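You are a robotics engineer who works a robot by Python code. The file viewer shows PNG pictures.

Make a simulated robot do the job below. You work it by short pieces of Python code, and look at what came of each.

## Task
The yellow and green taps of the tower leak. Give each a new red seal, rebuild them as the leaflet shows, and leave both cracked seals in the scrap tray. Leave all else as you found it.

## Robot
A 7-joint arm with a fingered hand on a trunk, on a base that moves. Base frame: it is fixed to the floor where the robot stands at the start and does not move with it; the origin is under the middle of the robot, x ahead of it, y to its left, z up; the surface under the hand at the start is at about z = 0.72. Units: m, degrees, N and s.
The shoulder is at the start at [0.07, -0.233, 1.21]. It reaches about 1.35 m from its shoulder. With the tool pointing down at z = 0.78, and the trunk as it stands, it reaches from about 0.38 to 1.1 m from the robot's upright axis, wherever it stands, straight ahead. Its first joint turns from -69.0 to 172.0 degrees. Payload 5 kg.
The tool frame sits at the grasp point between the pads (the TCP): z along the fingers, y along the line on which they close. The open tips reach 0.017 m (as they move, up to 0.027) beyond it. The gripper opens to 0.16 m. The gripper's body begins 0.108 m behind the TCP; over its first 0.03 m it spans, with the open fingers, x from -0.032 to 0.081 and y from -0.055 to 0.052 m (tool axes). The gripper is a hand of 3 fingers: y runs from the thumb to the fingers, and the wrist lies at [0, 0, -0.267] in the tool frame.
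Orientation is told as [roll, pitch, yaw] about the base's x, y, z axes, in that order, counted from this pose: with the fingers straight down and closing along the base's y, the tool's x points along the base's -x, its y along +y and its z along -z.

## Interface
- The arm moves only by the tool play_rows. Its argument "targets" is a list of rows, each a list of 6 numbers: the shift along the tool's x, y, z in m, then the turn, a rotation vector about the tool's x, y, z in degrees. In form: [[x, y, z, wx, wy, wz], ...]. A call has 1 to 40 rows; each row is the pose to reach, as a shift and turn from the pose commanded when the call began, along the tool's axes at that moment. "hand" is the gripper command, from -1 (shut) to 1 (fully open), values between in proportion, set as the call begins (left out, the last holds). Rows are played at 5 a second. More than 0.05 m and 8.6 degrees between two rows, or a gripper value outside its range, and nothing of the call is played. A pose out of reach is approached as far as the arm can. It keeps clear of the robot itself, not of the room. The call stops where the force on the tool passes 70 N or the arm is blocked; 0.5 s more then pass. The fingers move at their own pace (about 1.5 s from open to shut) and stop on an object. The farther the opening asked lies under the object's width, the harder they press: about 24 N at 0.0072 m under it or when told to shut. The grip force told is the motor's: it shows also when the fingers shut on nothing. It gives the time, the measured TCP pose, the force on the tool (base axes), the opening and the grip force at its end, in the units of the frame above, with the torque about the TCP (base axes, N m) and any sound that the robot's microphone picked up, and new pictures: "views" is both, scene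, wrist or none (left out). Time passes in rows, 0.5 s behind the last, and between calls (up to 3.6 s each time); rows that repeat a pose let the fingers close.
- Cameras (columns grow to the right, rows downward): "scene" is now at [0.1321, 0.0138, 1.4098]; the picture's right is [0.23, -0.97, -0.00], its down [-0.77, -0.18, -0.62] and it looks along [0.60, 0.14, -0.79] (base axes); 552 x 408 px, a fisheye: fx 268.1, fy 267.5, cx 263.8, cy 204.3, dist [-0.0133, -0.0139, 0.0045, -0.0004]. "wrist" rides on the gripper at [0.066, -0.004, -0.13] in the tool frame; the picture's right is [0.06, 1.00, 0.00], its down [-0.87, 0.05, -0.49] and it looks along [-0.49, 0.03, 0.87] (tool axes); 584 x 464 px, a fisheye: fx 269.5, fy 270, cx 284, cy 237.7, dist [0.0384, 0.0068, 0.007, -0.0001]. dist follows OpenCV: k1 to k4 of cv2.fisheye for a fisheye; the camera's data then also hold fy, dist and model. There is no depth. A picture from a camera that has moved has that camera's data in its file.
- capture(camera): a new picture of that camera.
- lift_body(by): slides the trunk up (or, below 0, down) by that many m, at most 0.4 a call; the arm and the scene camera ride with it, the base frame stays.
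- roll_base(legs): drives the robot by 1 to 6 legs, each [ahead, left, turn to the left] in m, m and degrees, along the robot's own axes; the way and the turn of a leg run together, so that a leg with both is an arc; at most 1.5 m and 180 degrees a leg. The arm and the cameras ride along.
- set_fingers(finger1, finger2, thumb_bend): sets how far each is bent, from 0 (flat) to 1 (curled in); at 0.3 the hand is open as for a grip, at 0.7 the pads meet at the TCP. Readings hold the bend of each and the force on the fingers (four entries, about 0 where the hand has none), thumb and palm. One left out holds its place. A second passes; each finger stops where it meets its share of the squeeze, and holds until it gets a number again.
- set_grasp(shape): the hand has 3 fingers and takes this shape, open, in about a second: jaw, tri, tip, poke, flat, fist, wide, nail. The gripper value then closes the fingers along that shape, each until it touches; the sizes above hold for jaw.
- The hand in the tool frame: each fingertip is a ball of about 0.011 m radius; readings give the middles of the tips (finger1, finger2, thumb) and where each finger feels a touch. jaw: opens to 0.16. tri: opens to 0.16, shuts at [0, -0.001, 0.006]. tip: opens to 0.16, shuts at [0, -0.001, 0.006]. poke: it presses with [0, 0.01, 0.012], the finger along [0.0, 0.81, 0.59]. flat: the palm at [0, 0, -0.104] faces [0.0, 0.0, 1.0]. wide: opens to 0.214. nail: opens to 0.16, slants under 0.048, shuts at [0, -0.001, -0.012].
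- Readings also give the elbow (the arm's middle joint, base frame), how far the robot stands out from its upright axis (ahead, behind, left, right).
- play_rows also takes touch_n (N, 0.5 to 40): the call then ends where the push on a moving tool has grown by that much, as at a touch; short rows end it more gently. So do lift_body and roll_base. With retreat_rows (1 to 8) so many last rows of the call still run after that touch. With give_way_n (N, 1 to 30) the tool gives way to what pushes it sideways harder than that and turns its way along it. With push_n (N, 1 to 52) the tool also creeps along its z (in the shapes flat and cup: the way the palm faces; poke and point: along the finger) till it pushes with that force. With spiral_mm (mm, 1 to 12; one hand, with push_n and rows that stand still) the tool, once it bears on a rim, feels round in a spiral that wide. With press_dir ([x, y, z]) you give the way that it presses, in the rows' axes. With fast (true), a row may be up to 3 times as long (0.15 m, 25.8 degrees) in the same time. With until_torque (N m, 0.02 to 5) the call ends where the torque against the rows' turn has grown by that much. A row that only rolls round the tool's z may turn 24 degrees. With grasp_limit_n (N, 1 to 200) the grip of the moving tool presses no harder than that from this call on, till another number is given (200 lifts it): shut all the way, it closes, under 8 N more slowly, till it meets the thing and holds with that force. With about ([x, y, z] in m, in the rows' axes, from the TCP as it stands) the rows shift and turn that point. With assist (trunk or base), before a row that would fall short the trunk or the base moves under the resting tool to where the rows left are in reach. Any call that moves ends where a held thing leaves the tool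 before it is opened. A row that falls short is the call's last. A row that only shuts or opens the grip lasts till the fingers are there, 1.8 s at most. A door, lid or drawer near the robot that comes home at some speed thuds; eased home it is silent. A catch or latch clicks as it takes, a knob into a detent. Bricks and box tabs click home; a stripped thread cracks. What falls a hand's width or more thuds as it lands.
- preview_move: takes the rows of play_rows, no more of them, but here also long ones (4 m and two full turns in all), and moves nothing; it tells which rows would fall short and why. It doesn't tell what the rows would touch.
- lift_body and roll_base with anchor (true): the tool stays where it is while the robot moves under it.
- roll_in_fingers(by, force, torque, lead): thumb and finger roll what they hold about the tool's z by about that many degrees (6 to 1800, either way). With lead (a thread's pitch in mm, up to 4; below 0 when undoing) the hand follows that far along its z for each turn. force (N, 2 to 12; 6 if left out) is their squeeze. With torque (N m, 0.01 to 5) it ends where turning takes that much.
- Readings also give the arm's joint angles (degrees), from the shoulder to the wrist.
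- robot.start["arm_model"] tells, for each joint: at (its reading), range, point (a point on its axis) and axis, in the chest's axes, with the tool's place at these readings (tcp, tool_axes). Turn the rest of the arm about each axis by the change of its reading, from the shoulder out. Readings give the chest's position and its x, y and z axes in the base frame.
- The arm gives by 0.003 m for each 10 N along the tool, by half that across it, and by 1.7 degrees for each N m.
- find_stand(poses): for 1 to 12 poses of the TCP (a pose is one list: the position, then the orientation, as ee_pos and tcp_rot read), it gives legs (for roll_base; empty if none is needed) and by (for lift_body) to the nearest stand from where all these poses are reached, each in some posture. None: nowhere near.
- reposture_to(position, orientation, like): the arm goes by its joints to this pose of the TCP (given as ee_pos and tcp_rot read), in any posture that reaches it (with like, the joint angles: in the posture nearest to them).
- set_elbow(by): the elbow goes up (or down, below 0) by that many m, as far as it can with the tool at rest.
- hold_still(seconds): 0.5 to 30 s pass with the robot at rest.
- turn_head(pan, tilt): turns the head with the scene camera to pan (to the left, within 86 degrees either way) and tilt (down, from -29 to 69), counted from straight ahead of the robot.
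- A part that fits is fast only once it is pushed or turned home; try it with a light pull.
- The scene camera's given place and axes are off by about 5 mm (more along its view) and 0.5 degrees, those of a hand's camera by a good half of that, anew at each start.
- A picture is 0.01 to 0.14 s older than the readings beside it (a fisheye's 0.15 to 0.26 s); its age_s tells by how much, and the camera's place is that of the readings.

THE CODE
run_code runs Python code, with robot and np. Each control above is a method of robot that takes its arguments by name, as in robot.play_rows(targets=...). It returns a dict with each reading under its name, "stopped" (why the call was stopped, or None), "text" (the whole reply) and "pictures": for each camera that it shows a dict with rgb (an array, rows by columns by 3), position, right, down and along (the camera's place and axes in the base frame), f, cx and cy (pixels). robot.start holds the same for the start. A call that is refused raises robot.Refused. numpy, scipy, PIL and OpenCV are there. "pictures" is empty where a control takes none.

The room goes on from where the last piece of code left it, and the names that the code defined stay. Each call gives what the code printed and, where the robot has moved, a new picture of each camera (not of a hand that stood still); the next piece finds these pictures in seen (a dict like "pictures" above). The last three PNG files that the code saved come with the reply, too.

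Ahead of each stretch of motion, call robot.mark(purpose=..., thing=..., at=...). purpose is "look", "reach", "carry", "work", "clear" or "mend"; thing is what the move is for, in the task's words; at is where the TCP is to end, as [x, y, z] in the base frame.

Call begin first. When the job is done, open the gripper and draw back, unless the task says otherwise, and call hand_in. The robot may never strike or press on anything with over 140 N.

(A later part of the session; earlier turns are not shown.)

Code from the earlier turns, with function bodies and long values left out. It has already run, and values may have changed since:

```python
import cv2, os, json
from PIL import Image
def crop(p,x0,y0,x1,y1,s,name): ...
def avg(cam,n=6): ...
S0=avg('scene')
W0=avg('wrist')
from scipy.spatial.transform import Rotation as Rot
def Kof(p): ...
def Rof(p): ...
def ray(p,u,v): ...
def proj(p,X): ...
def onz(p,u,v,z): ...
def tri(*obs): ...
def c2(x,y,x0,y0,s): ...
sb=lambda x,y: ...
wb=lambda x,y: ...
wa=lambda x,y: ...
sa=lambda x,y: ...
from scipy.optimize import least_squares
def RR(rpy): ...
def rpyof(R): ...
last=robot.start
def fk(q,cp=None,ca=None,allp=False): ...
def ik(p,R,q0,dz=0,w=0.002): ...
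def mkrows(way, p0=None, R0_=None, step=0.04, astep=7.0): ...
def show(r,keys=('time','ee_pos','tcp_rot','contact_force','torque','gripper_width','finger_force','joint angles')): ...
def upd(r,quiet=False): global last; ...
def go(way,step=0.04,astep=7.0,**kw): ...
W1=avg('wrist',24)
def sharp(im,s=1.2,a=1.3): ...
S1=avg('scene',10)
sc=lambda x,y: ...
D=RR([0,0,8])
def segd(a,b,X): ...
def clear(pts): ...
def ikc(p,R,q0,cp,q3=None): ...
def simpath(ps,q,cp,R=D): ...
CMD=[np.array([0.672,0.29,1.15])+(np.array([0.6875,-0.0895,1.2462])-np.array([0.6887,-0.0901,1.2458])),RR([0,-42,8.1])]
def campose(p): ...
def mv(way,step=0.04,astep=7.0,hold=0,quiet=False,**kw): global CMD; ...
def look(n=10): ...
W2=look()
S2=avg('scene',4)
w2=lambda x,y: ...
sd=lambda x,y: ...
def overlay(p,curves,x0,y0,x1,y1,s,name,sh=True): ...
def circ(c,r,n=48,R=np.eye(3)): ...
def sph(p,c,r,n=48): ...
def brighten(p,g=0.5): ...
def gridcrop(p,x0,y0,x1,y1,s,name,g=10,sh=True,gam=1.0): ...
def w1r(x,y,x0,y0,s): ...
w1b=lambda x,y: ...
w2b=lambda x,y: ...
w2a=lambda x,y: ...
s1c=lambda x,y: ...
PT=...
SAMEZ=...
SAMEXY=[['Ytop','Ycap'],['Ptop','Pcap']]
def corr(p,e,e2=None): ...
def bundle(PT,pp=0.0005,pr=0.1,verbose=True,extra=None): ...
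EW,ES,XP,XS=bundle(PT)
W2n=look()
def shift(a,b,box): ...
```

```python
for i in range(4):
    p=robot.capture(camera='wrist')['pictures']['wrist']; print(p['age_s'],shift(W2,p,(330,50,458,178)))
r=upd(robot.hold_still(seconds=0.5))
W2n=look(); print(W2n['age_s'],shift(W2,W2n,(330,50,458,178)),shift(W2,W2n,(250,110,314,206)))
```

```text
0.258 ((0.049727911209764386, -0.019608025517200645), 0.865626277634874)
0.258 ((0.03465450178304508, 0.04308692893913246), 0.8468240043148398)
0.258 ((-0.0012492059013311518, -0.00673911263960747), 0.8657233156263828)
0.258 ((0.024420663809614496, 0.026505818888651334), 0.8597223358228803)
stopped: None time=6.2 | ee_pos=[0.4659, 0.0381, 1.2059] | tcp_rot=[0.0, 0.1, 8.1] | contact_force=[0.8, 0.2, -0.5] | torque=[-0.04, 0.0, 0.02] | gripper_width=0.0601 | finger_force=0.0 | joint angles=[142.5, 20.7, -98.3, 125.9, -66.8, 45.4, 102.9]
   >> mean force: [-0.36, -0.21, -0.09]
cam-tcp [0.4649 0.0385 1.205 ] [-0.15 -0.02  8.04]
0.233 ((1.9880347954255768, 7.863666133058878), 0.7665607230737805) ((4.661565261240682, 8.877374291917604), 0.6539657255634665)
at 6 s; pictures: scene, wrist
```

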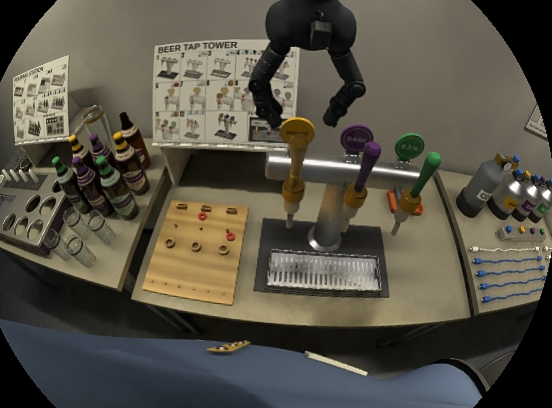

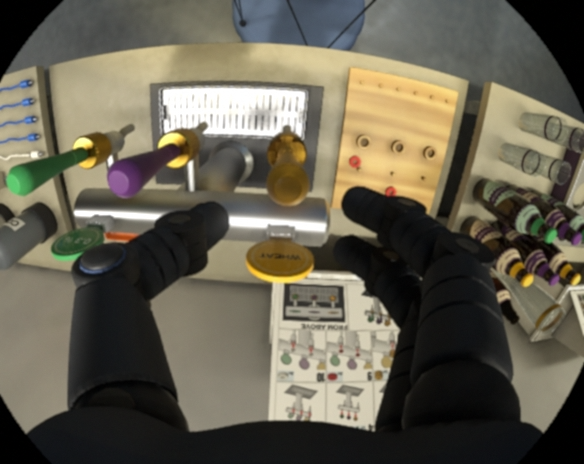

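```python
W2n['kind']='w'
def transfer(a,b,uv,guess=None,win=15):
    g=lambda p:cv2.cvtColor(p['rgb'],cv2.COLOR_RGB2GRAY)
    p0=np.float32([[uv]]); p1=np.float32([[uv if guess is None else guess]])
    q,st,err=cv2.calcOpticalFlowPyrLK(g(a),g(b),p0,p1,winSize=(win,win),maxLevel=1,flags=cv2.OPTFLOW_USE_INITIAL_FLOW)
    return q[0,0],float(err[0,0])
PT2={}
for n,obs in PT.items():
    PT2[n]=list(obs)
    for o in obs:
        if o[0] is W2:
            gs=proj(corr(W2n,EW),XP[n]); q,e=transfer(W2,W2n,(o[1],o[2]),gs); print(n,(q-[o[1],o[2]]).round(1),(q-gs).round(1),round(e,1))
            if e<9 and n not in('sealA',): PT2[n]=[x for x in obs if x[0] is not W2]+[(W2n,*q)]
            else: PT2[n]=[x for x in obs if x[0] is not W2]
PT2={n:o for n,o in PT2.items() if len(o)>1}
gridcrop(W2n,0,110,340,290,4,'a.png')
```

```text
lTL [3.2 7.5] [1.4 0.9] 3.1
lTR [3.3 7.8] [1.4 0.9] 4.5
lBR [3.3 8.3] [1.6 1.7] 6.5
lBL [3.2 7.7] [1.2 1.1] 6.1
r9 [3.4 7.4] [1.6 0.7] 4.0
p9 [3.2 7.4] [1.2 0.5] 3.5
g9 [3.2 7.6] [1.6 0.3] 3.2
p10 [3.3 7.7] [1.9 0.1] 3.5
g10 [3.3 7.7] [2.  0.4] 3.7
lY [3.  7.5] [1.3 0.6] 3.1
lP [3.  7.6] [1.3 0.4] 3.6
lG [3.2 7.5] [1.4 0.6] 3.9
b8 [3.1 7.3] [1.2 0.5] 3.1
bFR [2.5 8.3] [1.3 1.5] 3.5
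bFL [0.7 7.9] [0.5 1.9] 2.5
bBR [3.2 6.3] [ 1.7 -0.2] 5.8
mFR [3.3 7.4] [0.8 0.8] 3.8
mFL [2.9 8.2] [1.4 1.4] 3.2
mBL [2.6 8.6] [0.7 1.6] 7.5
mBR [3.1 7.6] [0.8 1.4] 7.8
tFL [0.6 7.8] [0.3 1.9] 3.1
sealB [2.5 7.8] [0.9 1.1] 4.3
sealA [2.8 8.2] [1.2 1.4] 42.2
ringR [2.4 8. ] [0.8 1.2] 4.4
ringM [2.  8.1] [0.6 1.6] 4.2
ringL [1.8 7.8] [0.8 1. ] 3.8
Ytop [-13.9 -22.1] [-15.4 -28.3] 12.2
Ycap [6.3 3.9] [ 4.6 -2.8] 8.3
Pcap [5.6 8.7] [3.2 2.6] 2.5
Ptop [7.2 8.4] [5.4 2.7] 4.6
Gtop [5.7 6.8] [3.5 2.2] 2.6
at 6 s; pictures: a.png
```

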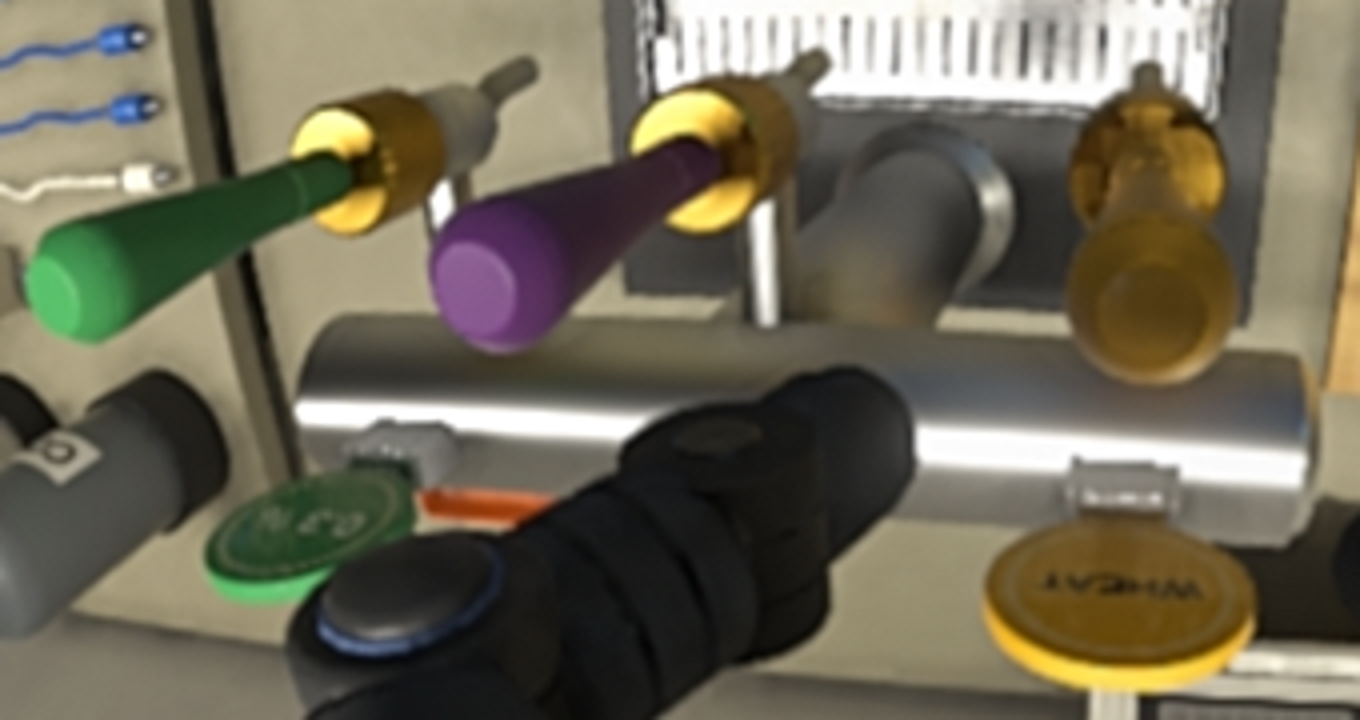

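```python
wn=lambda x,y:(W2n,*c2(x,y,0,110,4))
PT2['Ytop']=[sc(285,198),wn(1150,312)];PT2['Ycap']=[sc(245,528),wn(1147,176)]
PT2['Ptop']=[sc(797,257),wn(475,291)];PT2['Pcap']=[sc(688,566),wn(694,162)]
PT2['Gtop']=[sc(1226,322),wn(52,291)];PT2['Gcap']=[sc(1076,608),wn(340,171)]
SAMEZ[-1]=['Ycap','Pcap','Gcap']; SAMEXY.append(['Gtop','Gcap'])
EW,ES,XP,XS=bundle(PT2,pp=0.0007,pr=0.15)
for n in XP:
    if n[0] not in 'lpg': print(n,XP[n],(XS[n]*1000).round(1))
Wc=corr(W2n,EW)
cur=[]
for k in 'YPG':
    c=XP[k+'top']; cur+= [np.r_[circ(c,0.008,24),circ(c-[0,0,0.008],0.0135,36),circ(XP[k+'cap'],0.02,40),circ(XP[k+'cap']-[0,0,0.03],0.02,40)]]
overlay(Wc,cur,0,110,340,230,4,'a.png'); overlay(corr(S1,ES),cur,260,110,460,245,7,'b.png')
overlay(brighten(Wc),[sph(Wc,W2n['tcp']+W2n['R']@t,0.011) for t in W2n['tips']],170,170,400,290,6,'c.png',sh=False)
```

```text
wrist [-0.2656 -0.0227  2.6116] [-0.009  -0.0161 -0.0858] sd [2.6096 1.8742 2.1672] [0.2098 0.1752 0.2092]
scene [  0.1146  -3.0943 -10.1467] [-0.0912 -0.188  -0.2917]
w 13 rms 0.12 [ 0.   0.1 -0. ] [-0.02 -0.01  0.  ]
w 15 rms 0.21 [-0.2 -0.2  0.2] [ 0.05 -0.02  0.01]
s 18 rms 0.26 [-0.1 -0.  -0. ] [-0.02 -0.    0.02]
w 31 rms 0.23 [ 0.2  0.1 -0.1] [-0.03  0.03 -0.03]
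s 20 rms 0.25 [ 0.1 -0.  -0. ] [ 0.01 -0.01 -0.04]
r9 [0.7669 0.1808 1.0964] [2.8 3.  2.5]
b8 [0.7567 0.2601 1.0963] [2.8 3.  2.3]
bFR [0.3032 0.1443 0.7344] [3.3 3.5 5.1]
bFL [0.2682 0.4084 0.7343] [3.6 4.8 5.2]
bBR [0.6252 0.1882 0.7342] [3.5 3.6 5.1]
bBL [0.59   0.4534 0.7347] [3.8 4.9 5.1]
mFR [ 0.4098 -0.2814  0.7295] [3.3 4.3 5. ]
mFL [0.3586 0.1014 0.7294] [3.2 3.5 5. ]
mBL [0.5978 0.1317 0.7295] [3.3 3.5 4.9]
mBR [ 0.6487 -0.2503  0.7295] [3.3 4.  5. ]
tFL [0.2277 0.4357 0.7226] [3.8 6.  7.4]
sealB [0.501  0.208  0.7425] [3.2 3.6 5.3]
sealA [0.55   0.3183 0.7424] [3.4 4.1 5.2]
ringR [0.4521 0.2127 0.7466] [3.2 3.7 5.7]
ringM [0.4415 0.2957 0.7465] [3.2 4.2 5.7]
ringL [0.4309 0.3791 0.7466] [3.3 4.6 5.6]
Ycap [0.4555 0.0387 1.0624] [2.3 2.8 3.6]
Pcap [ 0.4718 -0.0789  1.0625] [2.3 3.1 3.6]
Ptop [ 0.4717 -0.0786  1.1699] [2.2 3.1 2.9]
Gtop [ 0.4858 -0.1953  1.1709] [2.4 4.  2.9]
Ytop [0.4552 0.0386 1.1703] [2.2 2.7 2.9]
Gcap [ 0.4865 -0.1956  1.0626] [2.4 4.  3.6]
at 6 s; pictures: a.png, b.png, c.png
```

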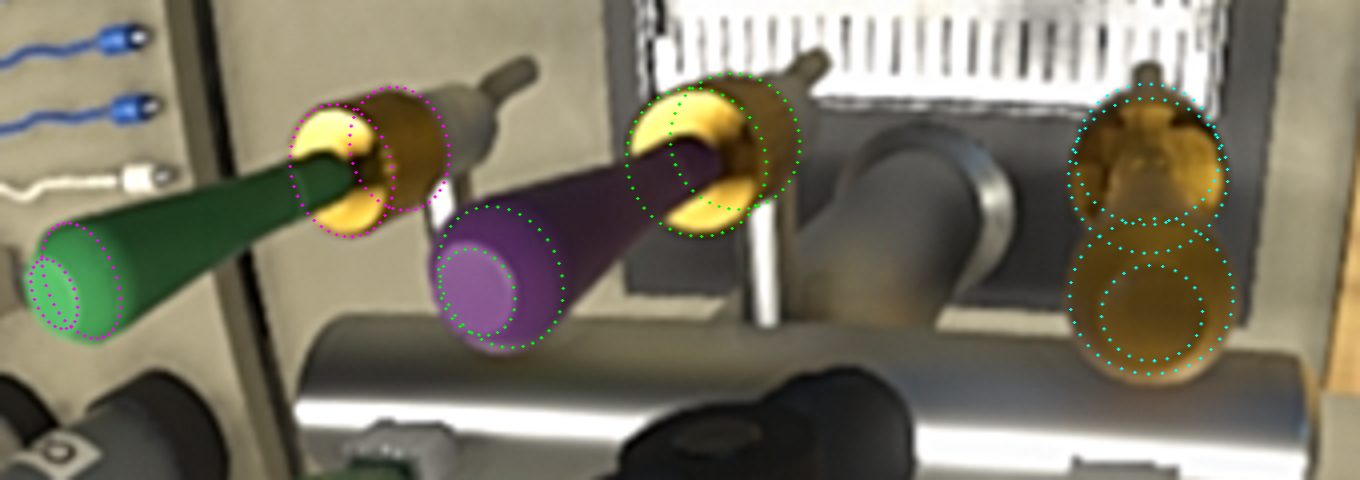

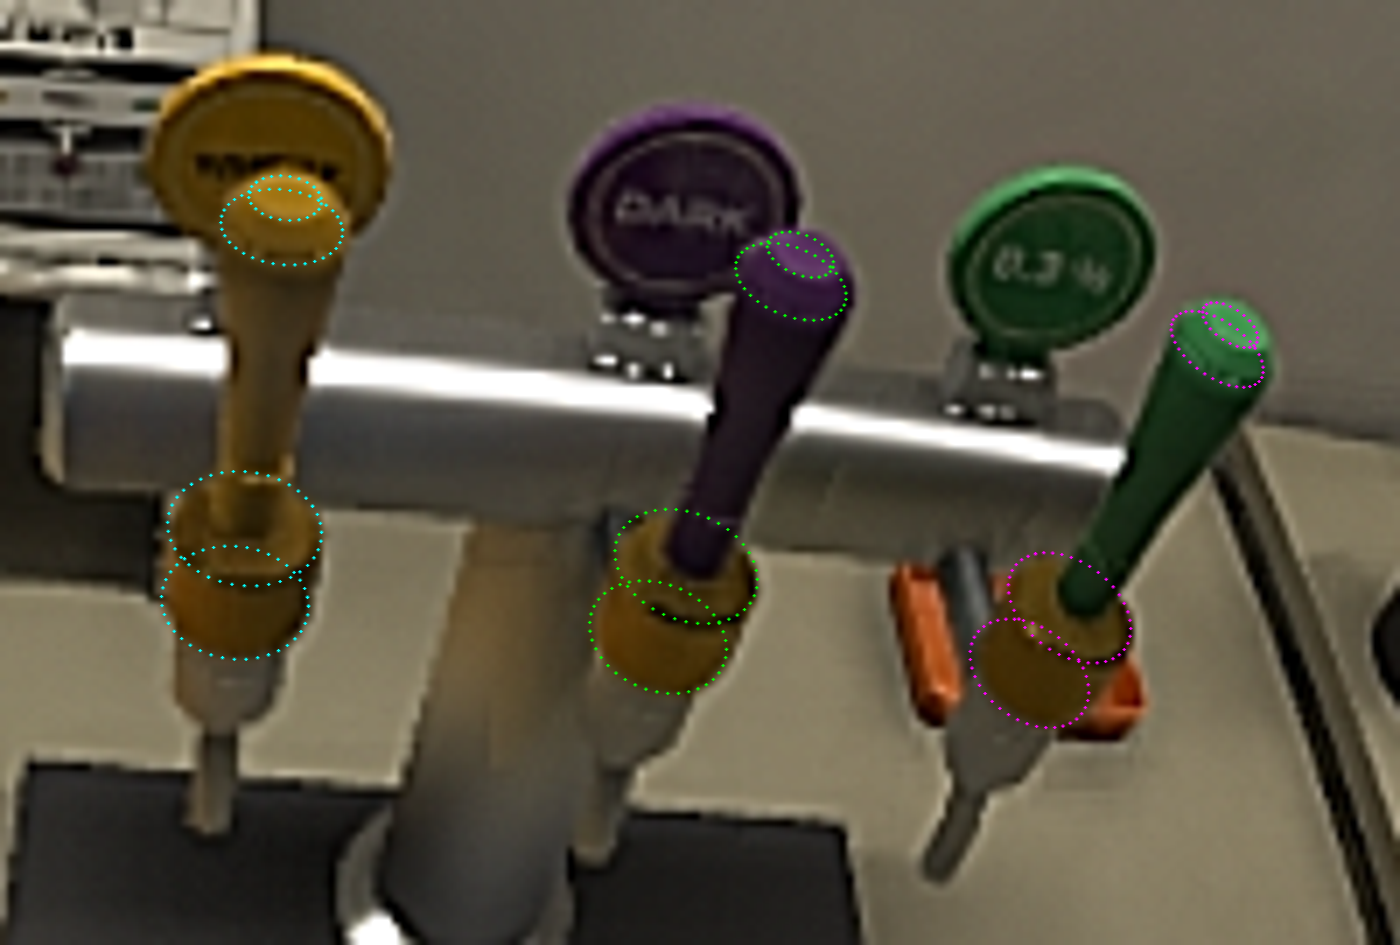

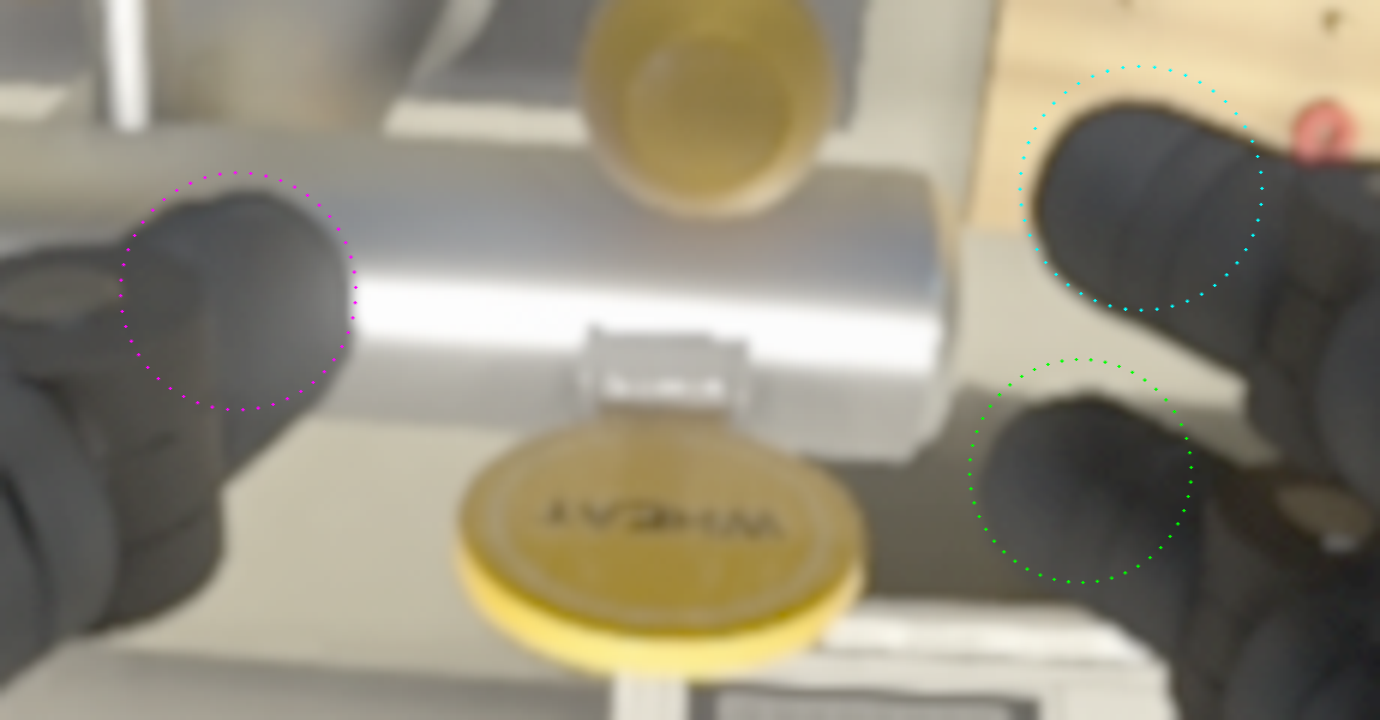

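```python
from scipy.spatial.transform import Slerp
def smooth_path(way,p0,Rs,vmax=0.045,acc=0.018,blend=0.04,wmax=7.5,vend=None):
    # polyline with rounded corners, eased at both ends; returns poses, one a row
    Ps=[np.array(p0,float)]+[np.array(w[0],float) for w in way]; Rl=[Rs]+[w[1] for w in way]
    L=[max(np.linalg.norm(Ps[i+1]-Ps[i]),np.degrees(np.linalg.norm(Rot.from_matrix(Rl[i].T@Rl[i+1]).as_rotvec()))*vmax/wmax,1e-6) for i in range(len(way))]
    S=np.r_[0,np.cumsum(L)]; sl=Slerp(S,Rot.from_matrix(np.array(Rl))); Pa=np.array(Ps)
    lin=lambda s:np.array([np.interp(s,S,Pa[:,k]) for k in range(3)])
    def pos(s):
        for i in range(1,len(S)-1):
            b=min(way[i-1][2] if len(way[i-1])>2 else blend,L[i-1]/2,L[i]/2)
            if b>0 and abs(s-S[i])<b:
                t=(s-S[i]+b)/(2*b); return (1-t)**2*lin(S[i]-b)+2*t*(1-t)*Pa[i]+t*t*lin(S[i]+b)
        return lin(s)
    T=S[-1]; n=1
    while True:
        k=np.arange(n); v=np.minimum(vmax,np.minimum(acc*(k+0.7),acc*np.maximum(n-k-0.93,0.07)))
        if v.sum()>=T: break
        n+=1
    ss=np.minimum(np.cumsum(v)*T/v.sum(),T)
    return [(pos(s),sl(s).as_matrix()) for s in ss]
def torows(poses):
    p0,Rs=CMD
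    return [[float(x) for x in (*(Rs.T@(p-p0)),*np.degrees(Rot.from_matrix(Rs.T@R).as_rotvec()))] for p,R in poses]
def play(poses,quiet=False,**kw):
    global CMD
    r=upd(robot.play_rows(targets=torows(poses),**kw),quiet)
    if r['stopped'] or any(k in kw for k in('push_n','give_way_n')):
        CMD=[np.array(r['ee_pos']),CMD[1] if 'give_way_n' not in kw else RR(r['tcp_rot'])]
    else: CMD=[np.array(poses[-1][0],float),poses[-1][1]]
    if not quiet: print('   cmd',CMD[0],'elbow',r['elbow'],'rows',len(poses))
    return r
def sm(way,vmax=0.045,acc=0.018,blend=0.04,hold=0,**kw):
    way=[(w,CMD[1]) if not isinstance(w,tuple) else w for w in way]
    ps=smooth_path(way,CMD[0],CMD[1],vmax,acc,blend); ps+=[ps[-1]]*hold
    return play(ps,**kw)
TY=np.array([-np.sin(np.radians(8)),np.cos(np.radians(8)),0]); TX=np.array([np.cos(np.radians(8)),np.sin(np.radians(8)),0])
AY=np.array([0.4553,0.0387,0]); Z=np.array([0,0,1.])
robot.mark(purpose='reach',thing='yellow handle',at=list(AY+1.125*Z))
r=sm([AY-0.002*TY+0.001*TX+1.175*Z,AY-0.002*TY+0.001*TX+1.125*Z],vmax=0.03,acc=0.012,hold=1)
W3=look(); W3['kind']='w'
def tapcurves(A,top=1.170,cap=1.0625): 
    A=np.array([A[0],A[1],0]); return [np.r_[circ(A+top*Z,0.008,36),circ(A+(top-0.008)*Z,0.0145,48),circ(A+cap*Z,0.0195,60),circ(A+(cap-0.03)*Z,0.0195,60),circ(A+cap*Z,0.008,24)]]
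overlay(corr(W3,EW),tapcurves(AY)+tapcurves(XP['Ptop']),100,120,400,360,4,'a.png')
```

```text
stopped: None time=7.6 | ee_pos=[0.4545, 0.0371, 1.1245] | tcp_rot=[0.0, 0.1, 8.2] | contact_force=[1.2, 0.3, -0.4] | torque=[0.02, 0.0, -0.03] | gripper_width=0.0601 | finger_force=0.0 | joint angles=[136.5, 19.7, -99.3, 131.7, -63.9, 36.6, 108.8]
   >> joints allow a turn about the tool's z of: [60.0, -280.0]
   cmd [0.4566 0.0369 1.125 ] elbow [0.4452, -0.3877, 1.5989] rows 7
cam-tcp [0.4559 0.0365 1.123 ] [-0.12 -0.04  8.03]
at 8 s; pictures: scene, wrist, a.png
```

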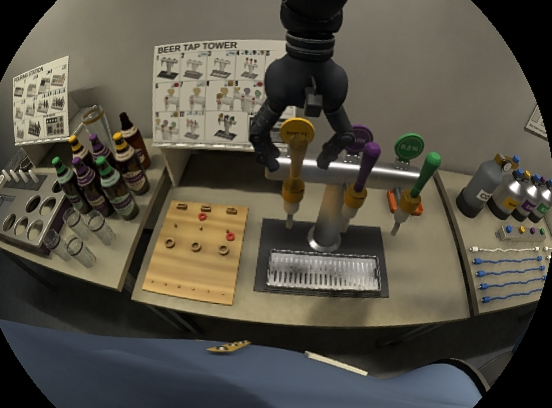

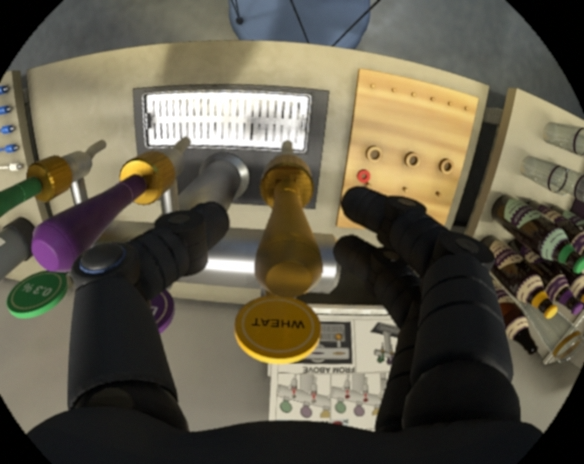

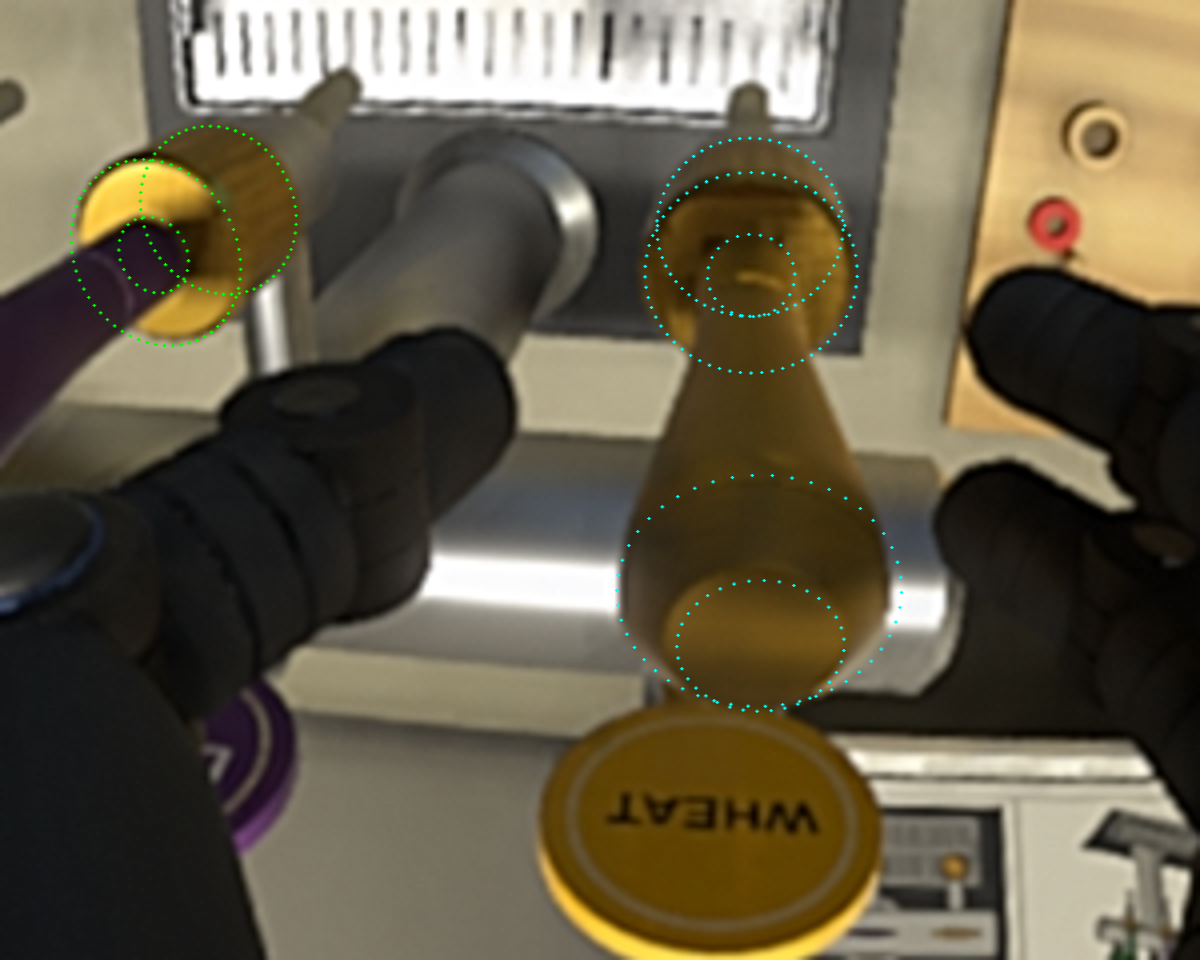

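```python
def tipsinfo(r=None):
    r=r or last; T=np.array(r['fingertips']); a,b,c=T[:,:2]
    A=2*np.array([b-a,c-a]); ctr=np.linalg.solve(A,[b@b-a@a,c@c-a@a])
    print('tips',T.tolist(),'forces',r['finger forces'],'bend',r['bend'],'| centre(tool,mm)',(ctr*1000).round(1),'R',round(np.linalg.norm(a-ctr)*1000,1)); return ctr
def grip(h,n=1,**kw):
    r=play([(CMD[0],CMD[1])]*n,hand=h,**kw); tipsinfo(); return r
r=grip(-1,grasp_limit_n=20)
print(r['text'])
```

```text
stopped: None time=9.9 | ee_pos=[0.4548, 0.037, 1.1241] | tcp_rot=[0.0, 0.1, 8.2] | contact_force=[0.3, -0.3, -0.6] | torque=[0.0, 0.02, 0.02] | gripper_width=0.0131 | finger_force=18.0 | joint angles=[136.4, 19.7, -99.3, 131.7, -63.9, 36.6, 108.8]
   >> mean force: [0.2, -0.09, -0.07]
   >> touch: [[0.0087, 0.011, 0.0053], [-0.0087, 0.0096, 0.0054], [0.001, -0.0083, 0.0032]]
   >> joints allow a turn about the tool's z of: [60.0, -280.0]
   cmd [0.4566 0.0369 1.125 ] elbow [0.4472, -0.3868, 1.5973] rows 1
tips [[0.0146, 0.0173, 0.0057], [-0.0164, 0.016, 0.006], [-0.0002, -0.0184, 0.0036]] forces [5.8, 5.1, 0.1, 0.0, 12.1, 0.0] bend [0.67, 0.68, 0.67] | centre(tool,mm) [-0.3  2.6] R 21.0
time: 9.9
ee_pos: [0.4548, 0.037, 1.1241]
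tcp_rot: [0.0, 0.1, 8.2]
contact_force: [0.3, -0.3, -0.6]
mean force: [0.2, -0.09, -0.07]
torque: [0.0, 0.02, 0.02]
gripper_width: 0.0131
finger_force: 18.0
shape: jaw
bend: [0.67, 0.68, 0.67]
finger forces: [5.8, 5.1, 0.1, 0.0, 12.1, 0.0]
fingertips: [[0.0146, 0.0173, 0.0057], [-0.0164, 0.016, 0.006], [-0.0002, -0.0184, 0.0036]]
touch: [[0.0087, 0.011, 0.0053], [-0.0087, 0.0096, 0.0054], [0.001, -0.0083, 0.0032]]
joint angles: [136.4, 19.7, -99.3, 131.7, -63.9, 36.6, 108.8]
elbow: [0.4472, -0.3868, 1.5973]
joints allow a turn about the tool's z of: [60.0, -280.0]
trunk travel left (down, up): [-0.6, 0.34]
robot x, y, heading: [0.0007, 0.0008, -0.0]
stands out: [0.546, 0.28, 0.28, 0.477]
chest position: [0.0047, -0.003, 1.2099]
chest axes: [[1.0, 0.0, -0.0035], [0.0, 1.0, 0.0024], [0.0035, -0.0024, 1.0]]
head pan, tilt: [13.2, 51.8]
at 10 s; pictures: scene, wrist
```

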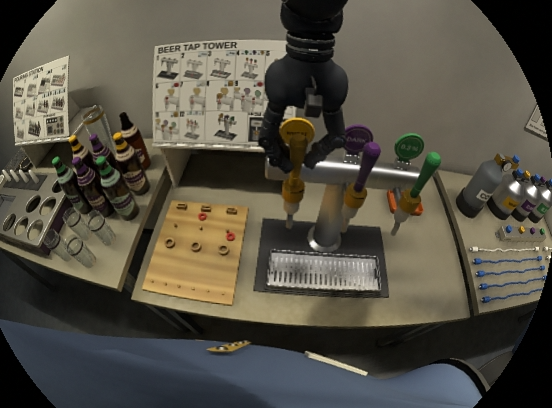

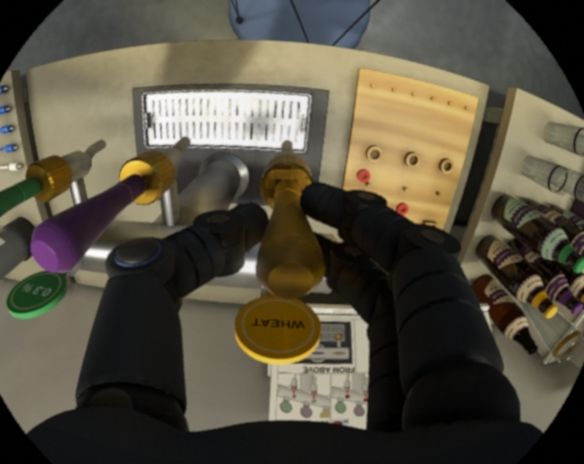

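```python
W3g=look(6); G_Yh=dict(cmd=CMD[0].copy(),ee=np.array(last['ee_pos']),tips=np.array(last['fingertips']))
robot.mark(purpose='work',thing='yellow handle',at=list(CMD[0]+0.06*Z))
p0=CMD[0].copy()
r=play([(p0+Z*d,D) for d in (0.002,0.005,0.008,0.012,0.016)],touch_n=18); tipsinfo()
```

```text
cam-tcp [0.4562 0.0364 1.1226] [-0.12 -0.05  8.04]
stopped: None time=11.3 | ee_pos=[0.4548, 0.037, 1.1419] | tcp_rot=[0.0, 0.1, 8.2] | contact_force=[-0.4, 0.0, -1.0] | torque=[0.01, -0.01, 0.02] | gripper_width=0.0123 | finger_force=20.0 | joint angles=[138.0, 20.0, -98.9, 130.9, -64.1, 38.6, 108.1]
   >> touch: [[0.0104, 0.0105, 0.0052], [-0.0087, 0.0099, 0.0049], [0.0009, -0.0076, 0.0039]]
   >> joints allow a turn about the tool's z of: [60.0, -280.0]
   >> heard: pop
   cmd [0.4566 0.0369 1.141 ] elbow [0.4385, -0.3897, 1.6097] rows 5
tips [[0.0146, 0.0173, 0.0057], [-0.0161, 0.0157, 0.0059], [-0.001, -0.0171, 0.0043]] forces [8.5, 7.3, 0.0, 0.0, 17.1, 0.1] bend [0.67, 0.68, 0.67] | centre(tool,mm) [-0.1  3.2] R 20.3
at 11 s; pictures: scene, wrist
```

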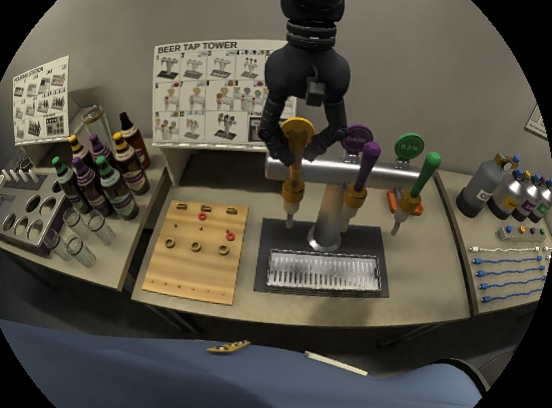

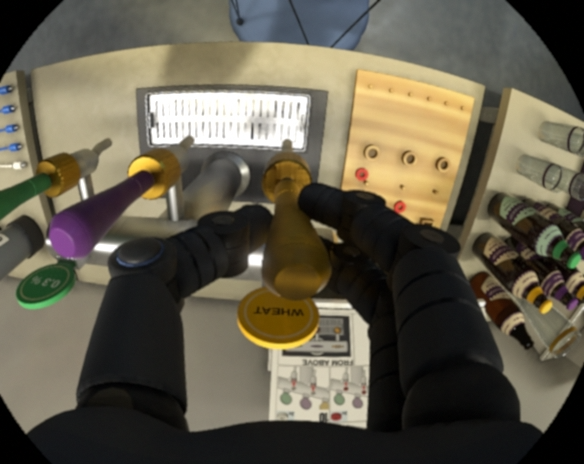

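```python
robot.mark(purpose='carry',thing='yellow handle',at=list(p0+0.06*Z))
r=sm([p0+0.06*Z],vmax=0.015,acc=0.008,hold=1); tipsinfo()
W4=look(); W4['kind']='w'; S4=avg('scene',8); S4['kind']='s'
gridcrop(W4,220,110,360,310,6,'a.png'); gridcrop(S4,255,100,335,240,8,'b.png')
```

```text
stopped: None time=12.8 | ee_pos=[0.4565, 0.0374, 1.187] | tcp_rot=[0.0, 0.1, 8.2] | contact_force=[-0.1, 0.0, -0.5] | torque=[0.01, 0.01, -0.01] | gripper_width=0.0123 | finger_force=20.0 | joint angles=[141.1, 20.8, -97.8, 128.2, -65.8, 43.5, 105.5]
   >> touch: [[0.0102, 0.0109, 0.005], [-0.0088, 0.0101, 0.0049], [0.0005, -0.0074, 0.0033]]
   >> joints allow a turn about the tool's z of: [60.0, -280.0]
   cmd [0.4566 0.0369 1.185 ] elbow [0.4108, -0.3978, 1.6255] rows 7
tips [[0.0146, 0.0173, 0.0057], [-0.0161, 0.0157, 0.0059], [-0.001, -0.0171, 0.0043]] forces [8.9, 7.5, 0.0, 0.0, 17.0, 0.0] bend [0.67, 0.68, 0.67] | centre(tool,mm) [-0.1  3.2] R 20.3
cam-tcp [0.4553 0.0374 1.1858] [-0.18  0.06  8.05]
at 13 s; pictures: scene, wrist, a.png, b.png
```

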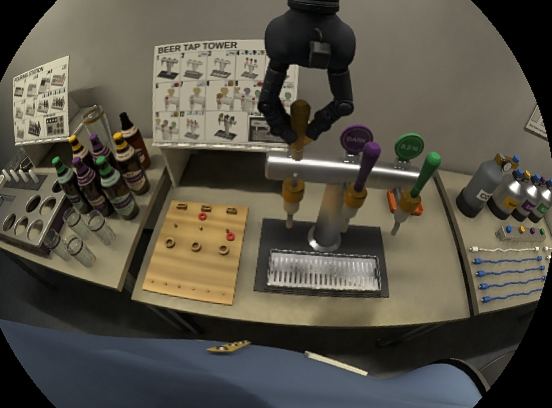

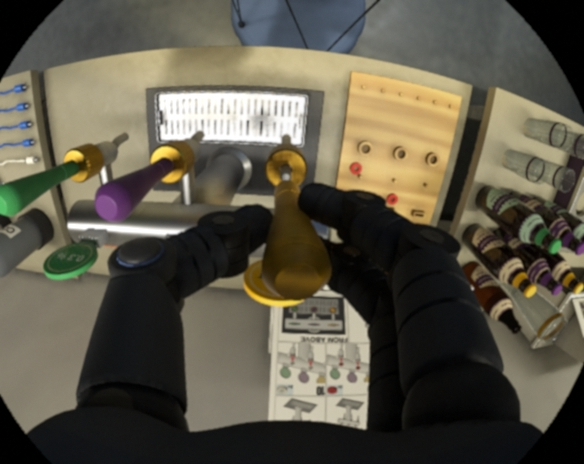

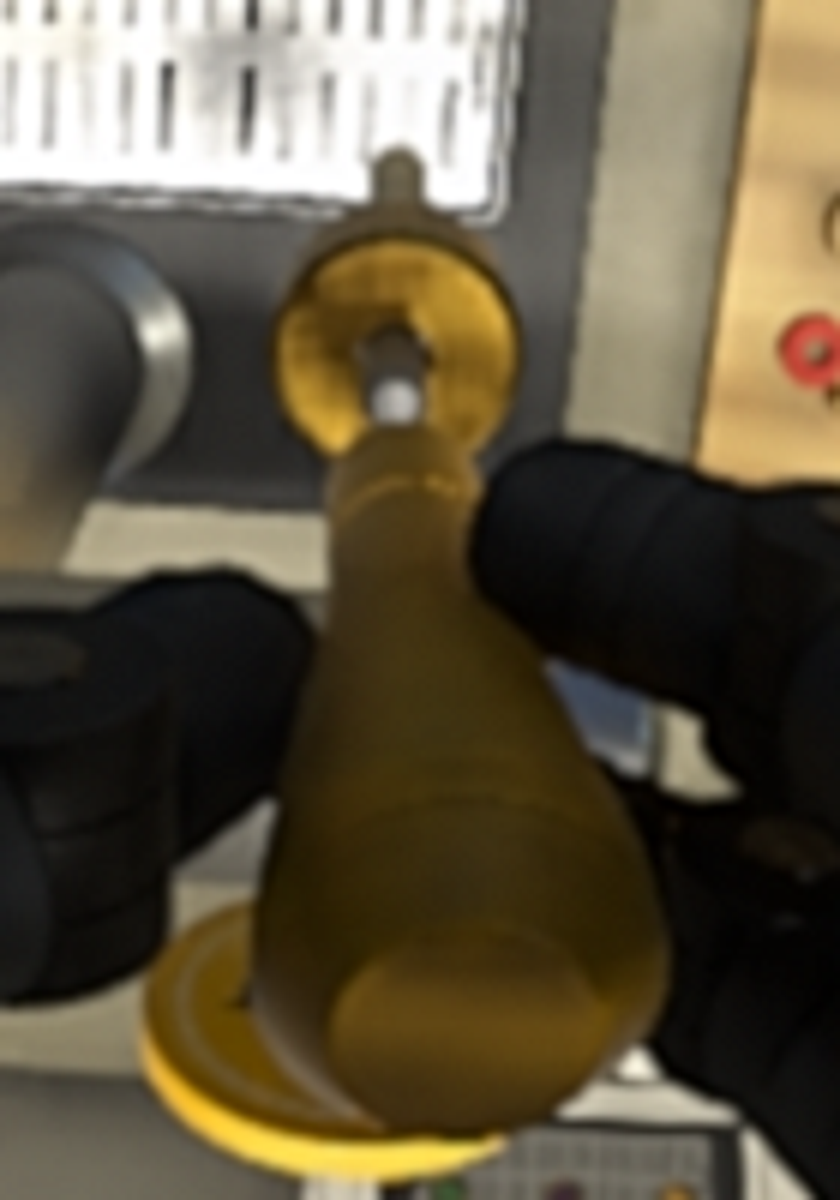

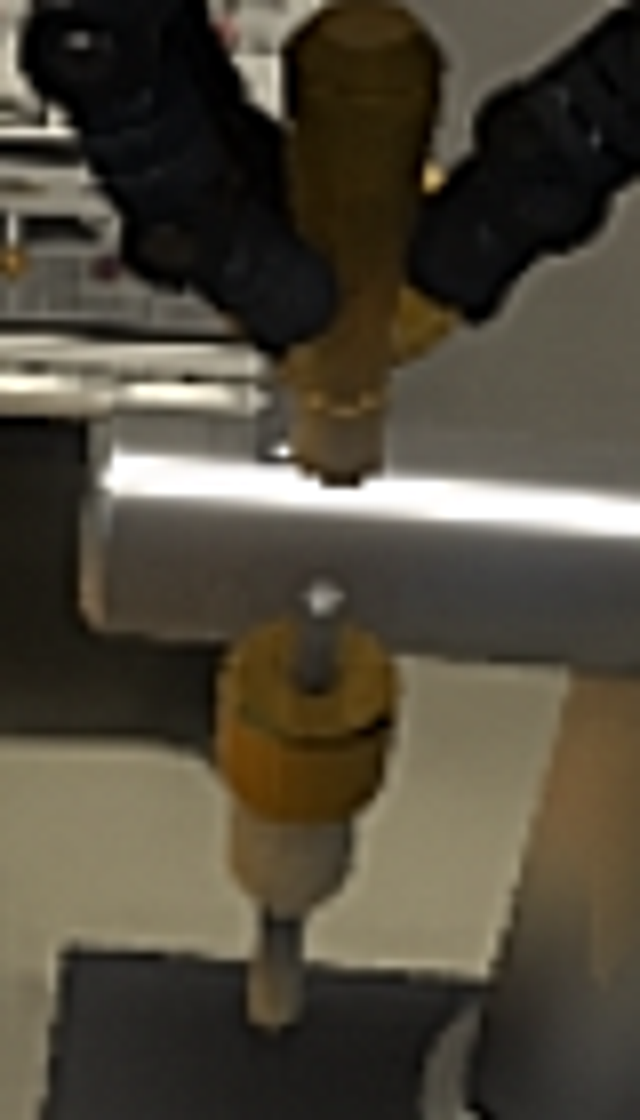

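```python
w4=lambda x,y:(corr(W4,EW),*c2(x,y,220,110,6)); s4=lambda x,y:(corr(S4,ES),*c2(x,y,255,100,8))
print('stem tip',tri(w4(396,401),s4(321,594)))
print('cap',tri(w4(398,360),s4(315,680)))
HP=[(0,0.0087),(0.0175,0.0087),(0.018,0.008),(0.09,0.0138),(0.0995,0.0138),(0.1075,0.009)]
def hcurves(b,ax,prof=HP):
    ax=np.array(ax)/np.linalg.norm(ax); u=np.cross([0,1,0],ax);u/=np.linalg.norm(u); Rm=np.array([u,np.cross(ax,u),ax]).T
    return [np.concatenate([circ(b+ax*s,r,40,Rm) for s,r in prof])]
top,_=tri(w4(466,1035),s4(361,30)); print('top',top,_)
Wc=corr(W4,EW)
top=onz(*w4(466,1035),1.170+0.0615); print(top, W4['R'].T@(top-W4['tcp']))
mid=W4['tcp']+W4['R']@[0.0005,0.003,0.005]; ax=(top-mid)/np.linalg.norm(top-mid); b=top-ax*0.1075; print(ax,b)
overlay(Wc,hcurves(b,ax),220,150,360,310,7,'a.png'); overlay(corr(S4,ES),hcurves(b,ax),255,90,335,190,10,'b.png')
overlay(corr(W3g,EW),hcurves(AY+1.0625*Z,Z),220,150,360,310,7,'c.png')
```

```text
stem tip (array([0.4562, 0.0386, 1.0887]), [array([0., 0.]), array([0., 0.])])
cap (array([0.4578, 0.0386, 1.0593]), [array([-0.8, -0.2]), array([-0.4, -0.1])])
top [0.4569 0.0427 1.2293] [array([-1.2, -0.5]), array([-0.3, -0.1])]
[0.4553 0.0428 1.2315] [-0.0007  0.0052 -0.0457]
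[0.0184 0.0495 0.9986] [0.4533 0.0374 1.1242]
at 13 s; pictures: a.png, b.png, c.png
```

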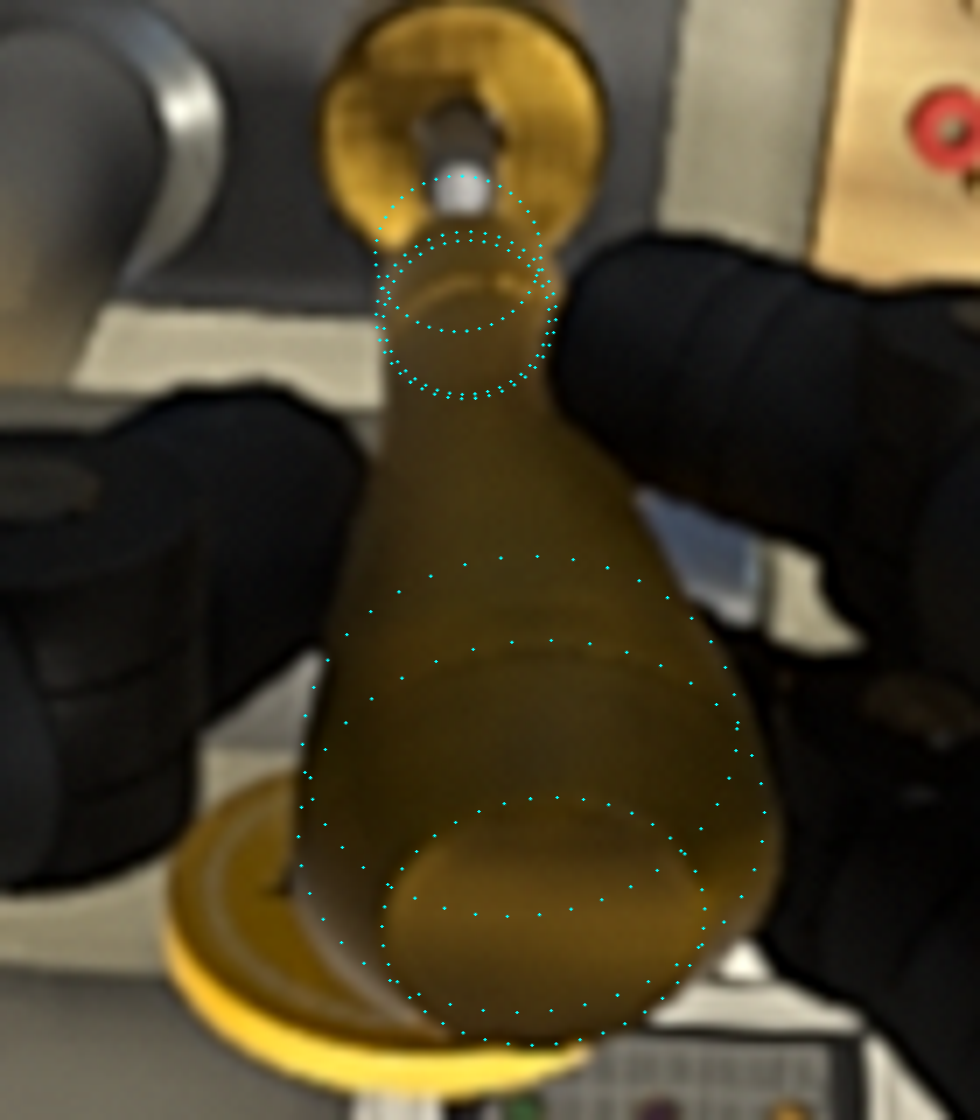

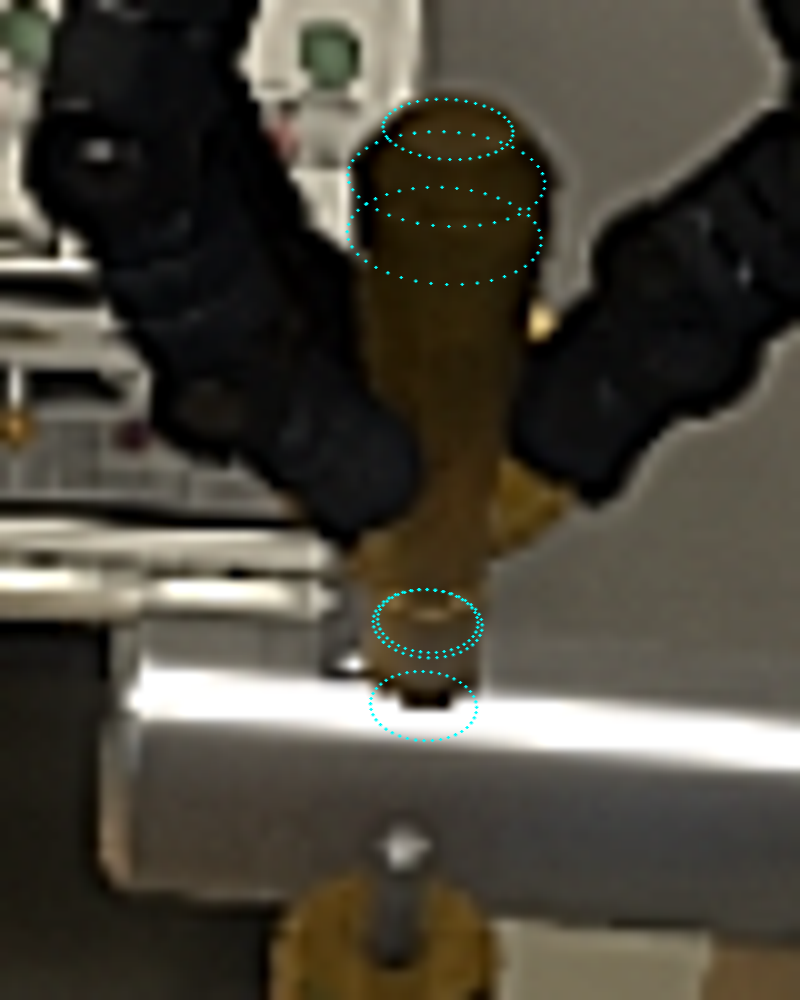

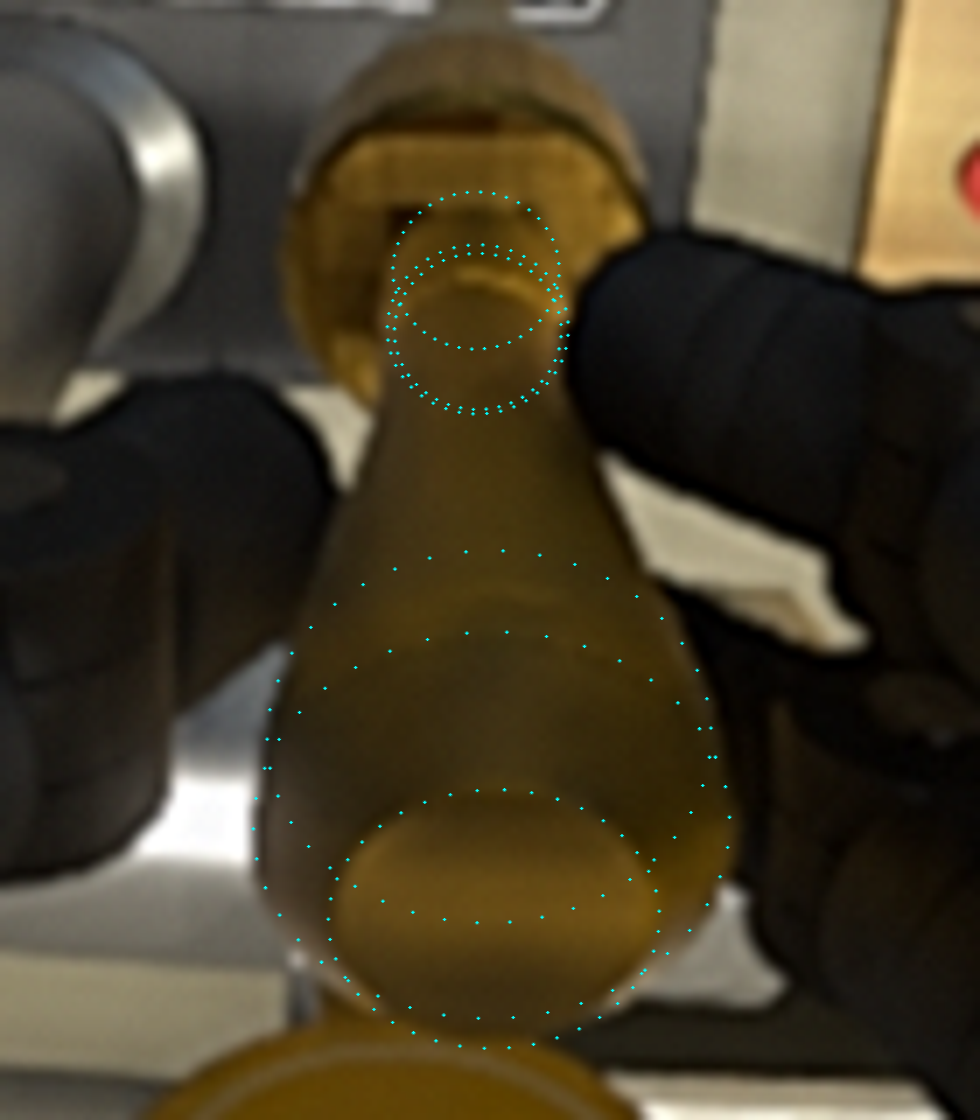

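```python
W4c=corr(W4,EW); S4c=corr(S4,ES)
pl=np.array([0.503,0.389,0.735]); pm=np.array([0.513,0.305,0.735])
def pinc(b,h=0.015,r=0.004): return np.r_[circ(b,r,12),circ(b+h*Z,r,12)]
cur=[pinc(pl),pinc(pm),circ(XP['ringL'],0.016),circ(XP['ringM'],0.016),circ(XP['ringR'],0.016),circ(XP['sealA'],0.012),circ(XP['sealB'],0.012)]
overlay(W4c,cur,335,130,455,225,11,'a.png'); overlay(S4c,cur,155,200,245,262,14,'b.png')
cp=np.array(last['chest position']); q=np.array(last['joint angles'])
for p in [(0.46,0.22,1.17),(0.49,0.33,1.0),(0.5,0.387,0.83),(0.5,0.387,0.79)]:
    q,e=simpath([p],q,cp); pts=fk(q,cp,allp=True)[2]; print(p,q.round(0),pts[3].round(3),clear(pts).round(3))
```

```text
(0.46, 0.22, 1.17) [138.   2. -97. 113. -63.  42. 110.] [ 0.449 -0.217  1.625] 0.335
(0.49, 0.33, 1.0) [ 127.  -12. -105.  104.  -58.   29.  112.] [ 0.508 -0.076  1.526] 0.289
(0.5, 0.387, 0.83) [ 115.  -23. -115.   95.  -53.   20.  111.] [0.534 0.015 1.41 ] 0.208
(0.5, 0.387, 0.79) [ 110.  -23. -116.   94.  -55.   16.  110.] [0.547 0.018 1.37 ] 0.177
at 13 s; pictures: a.png, b.png
```

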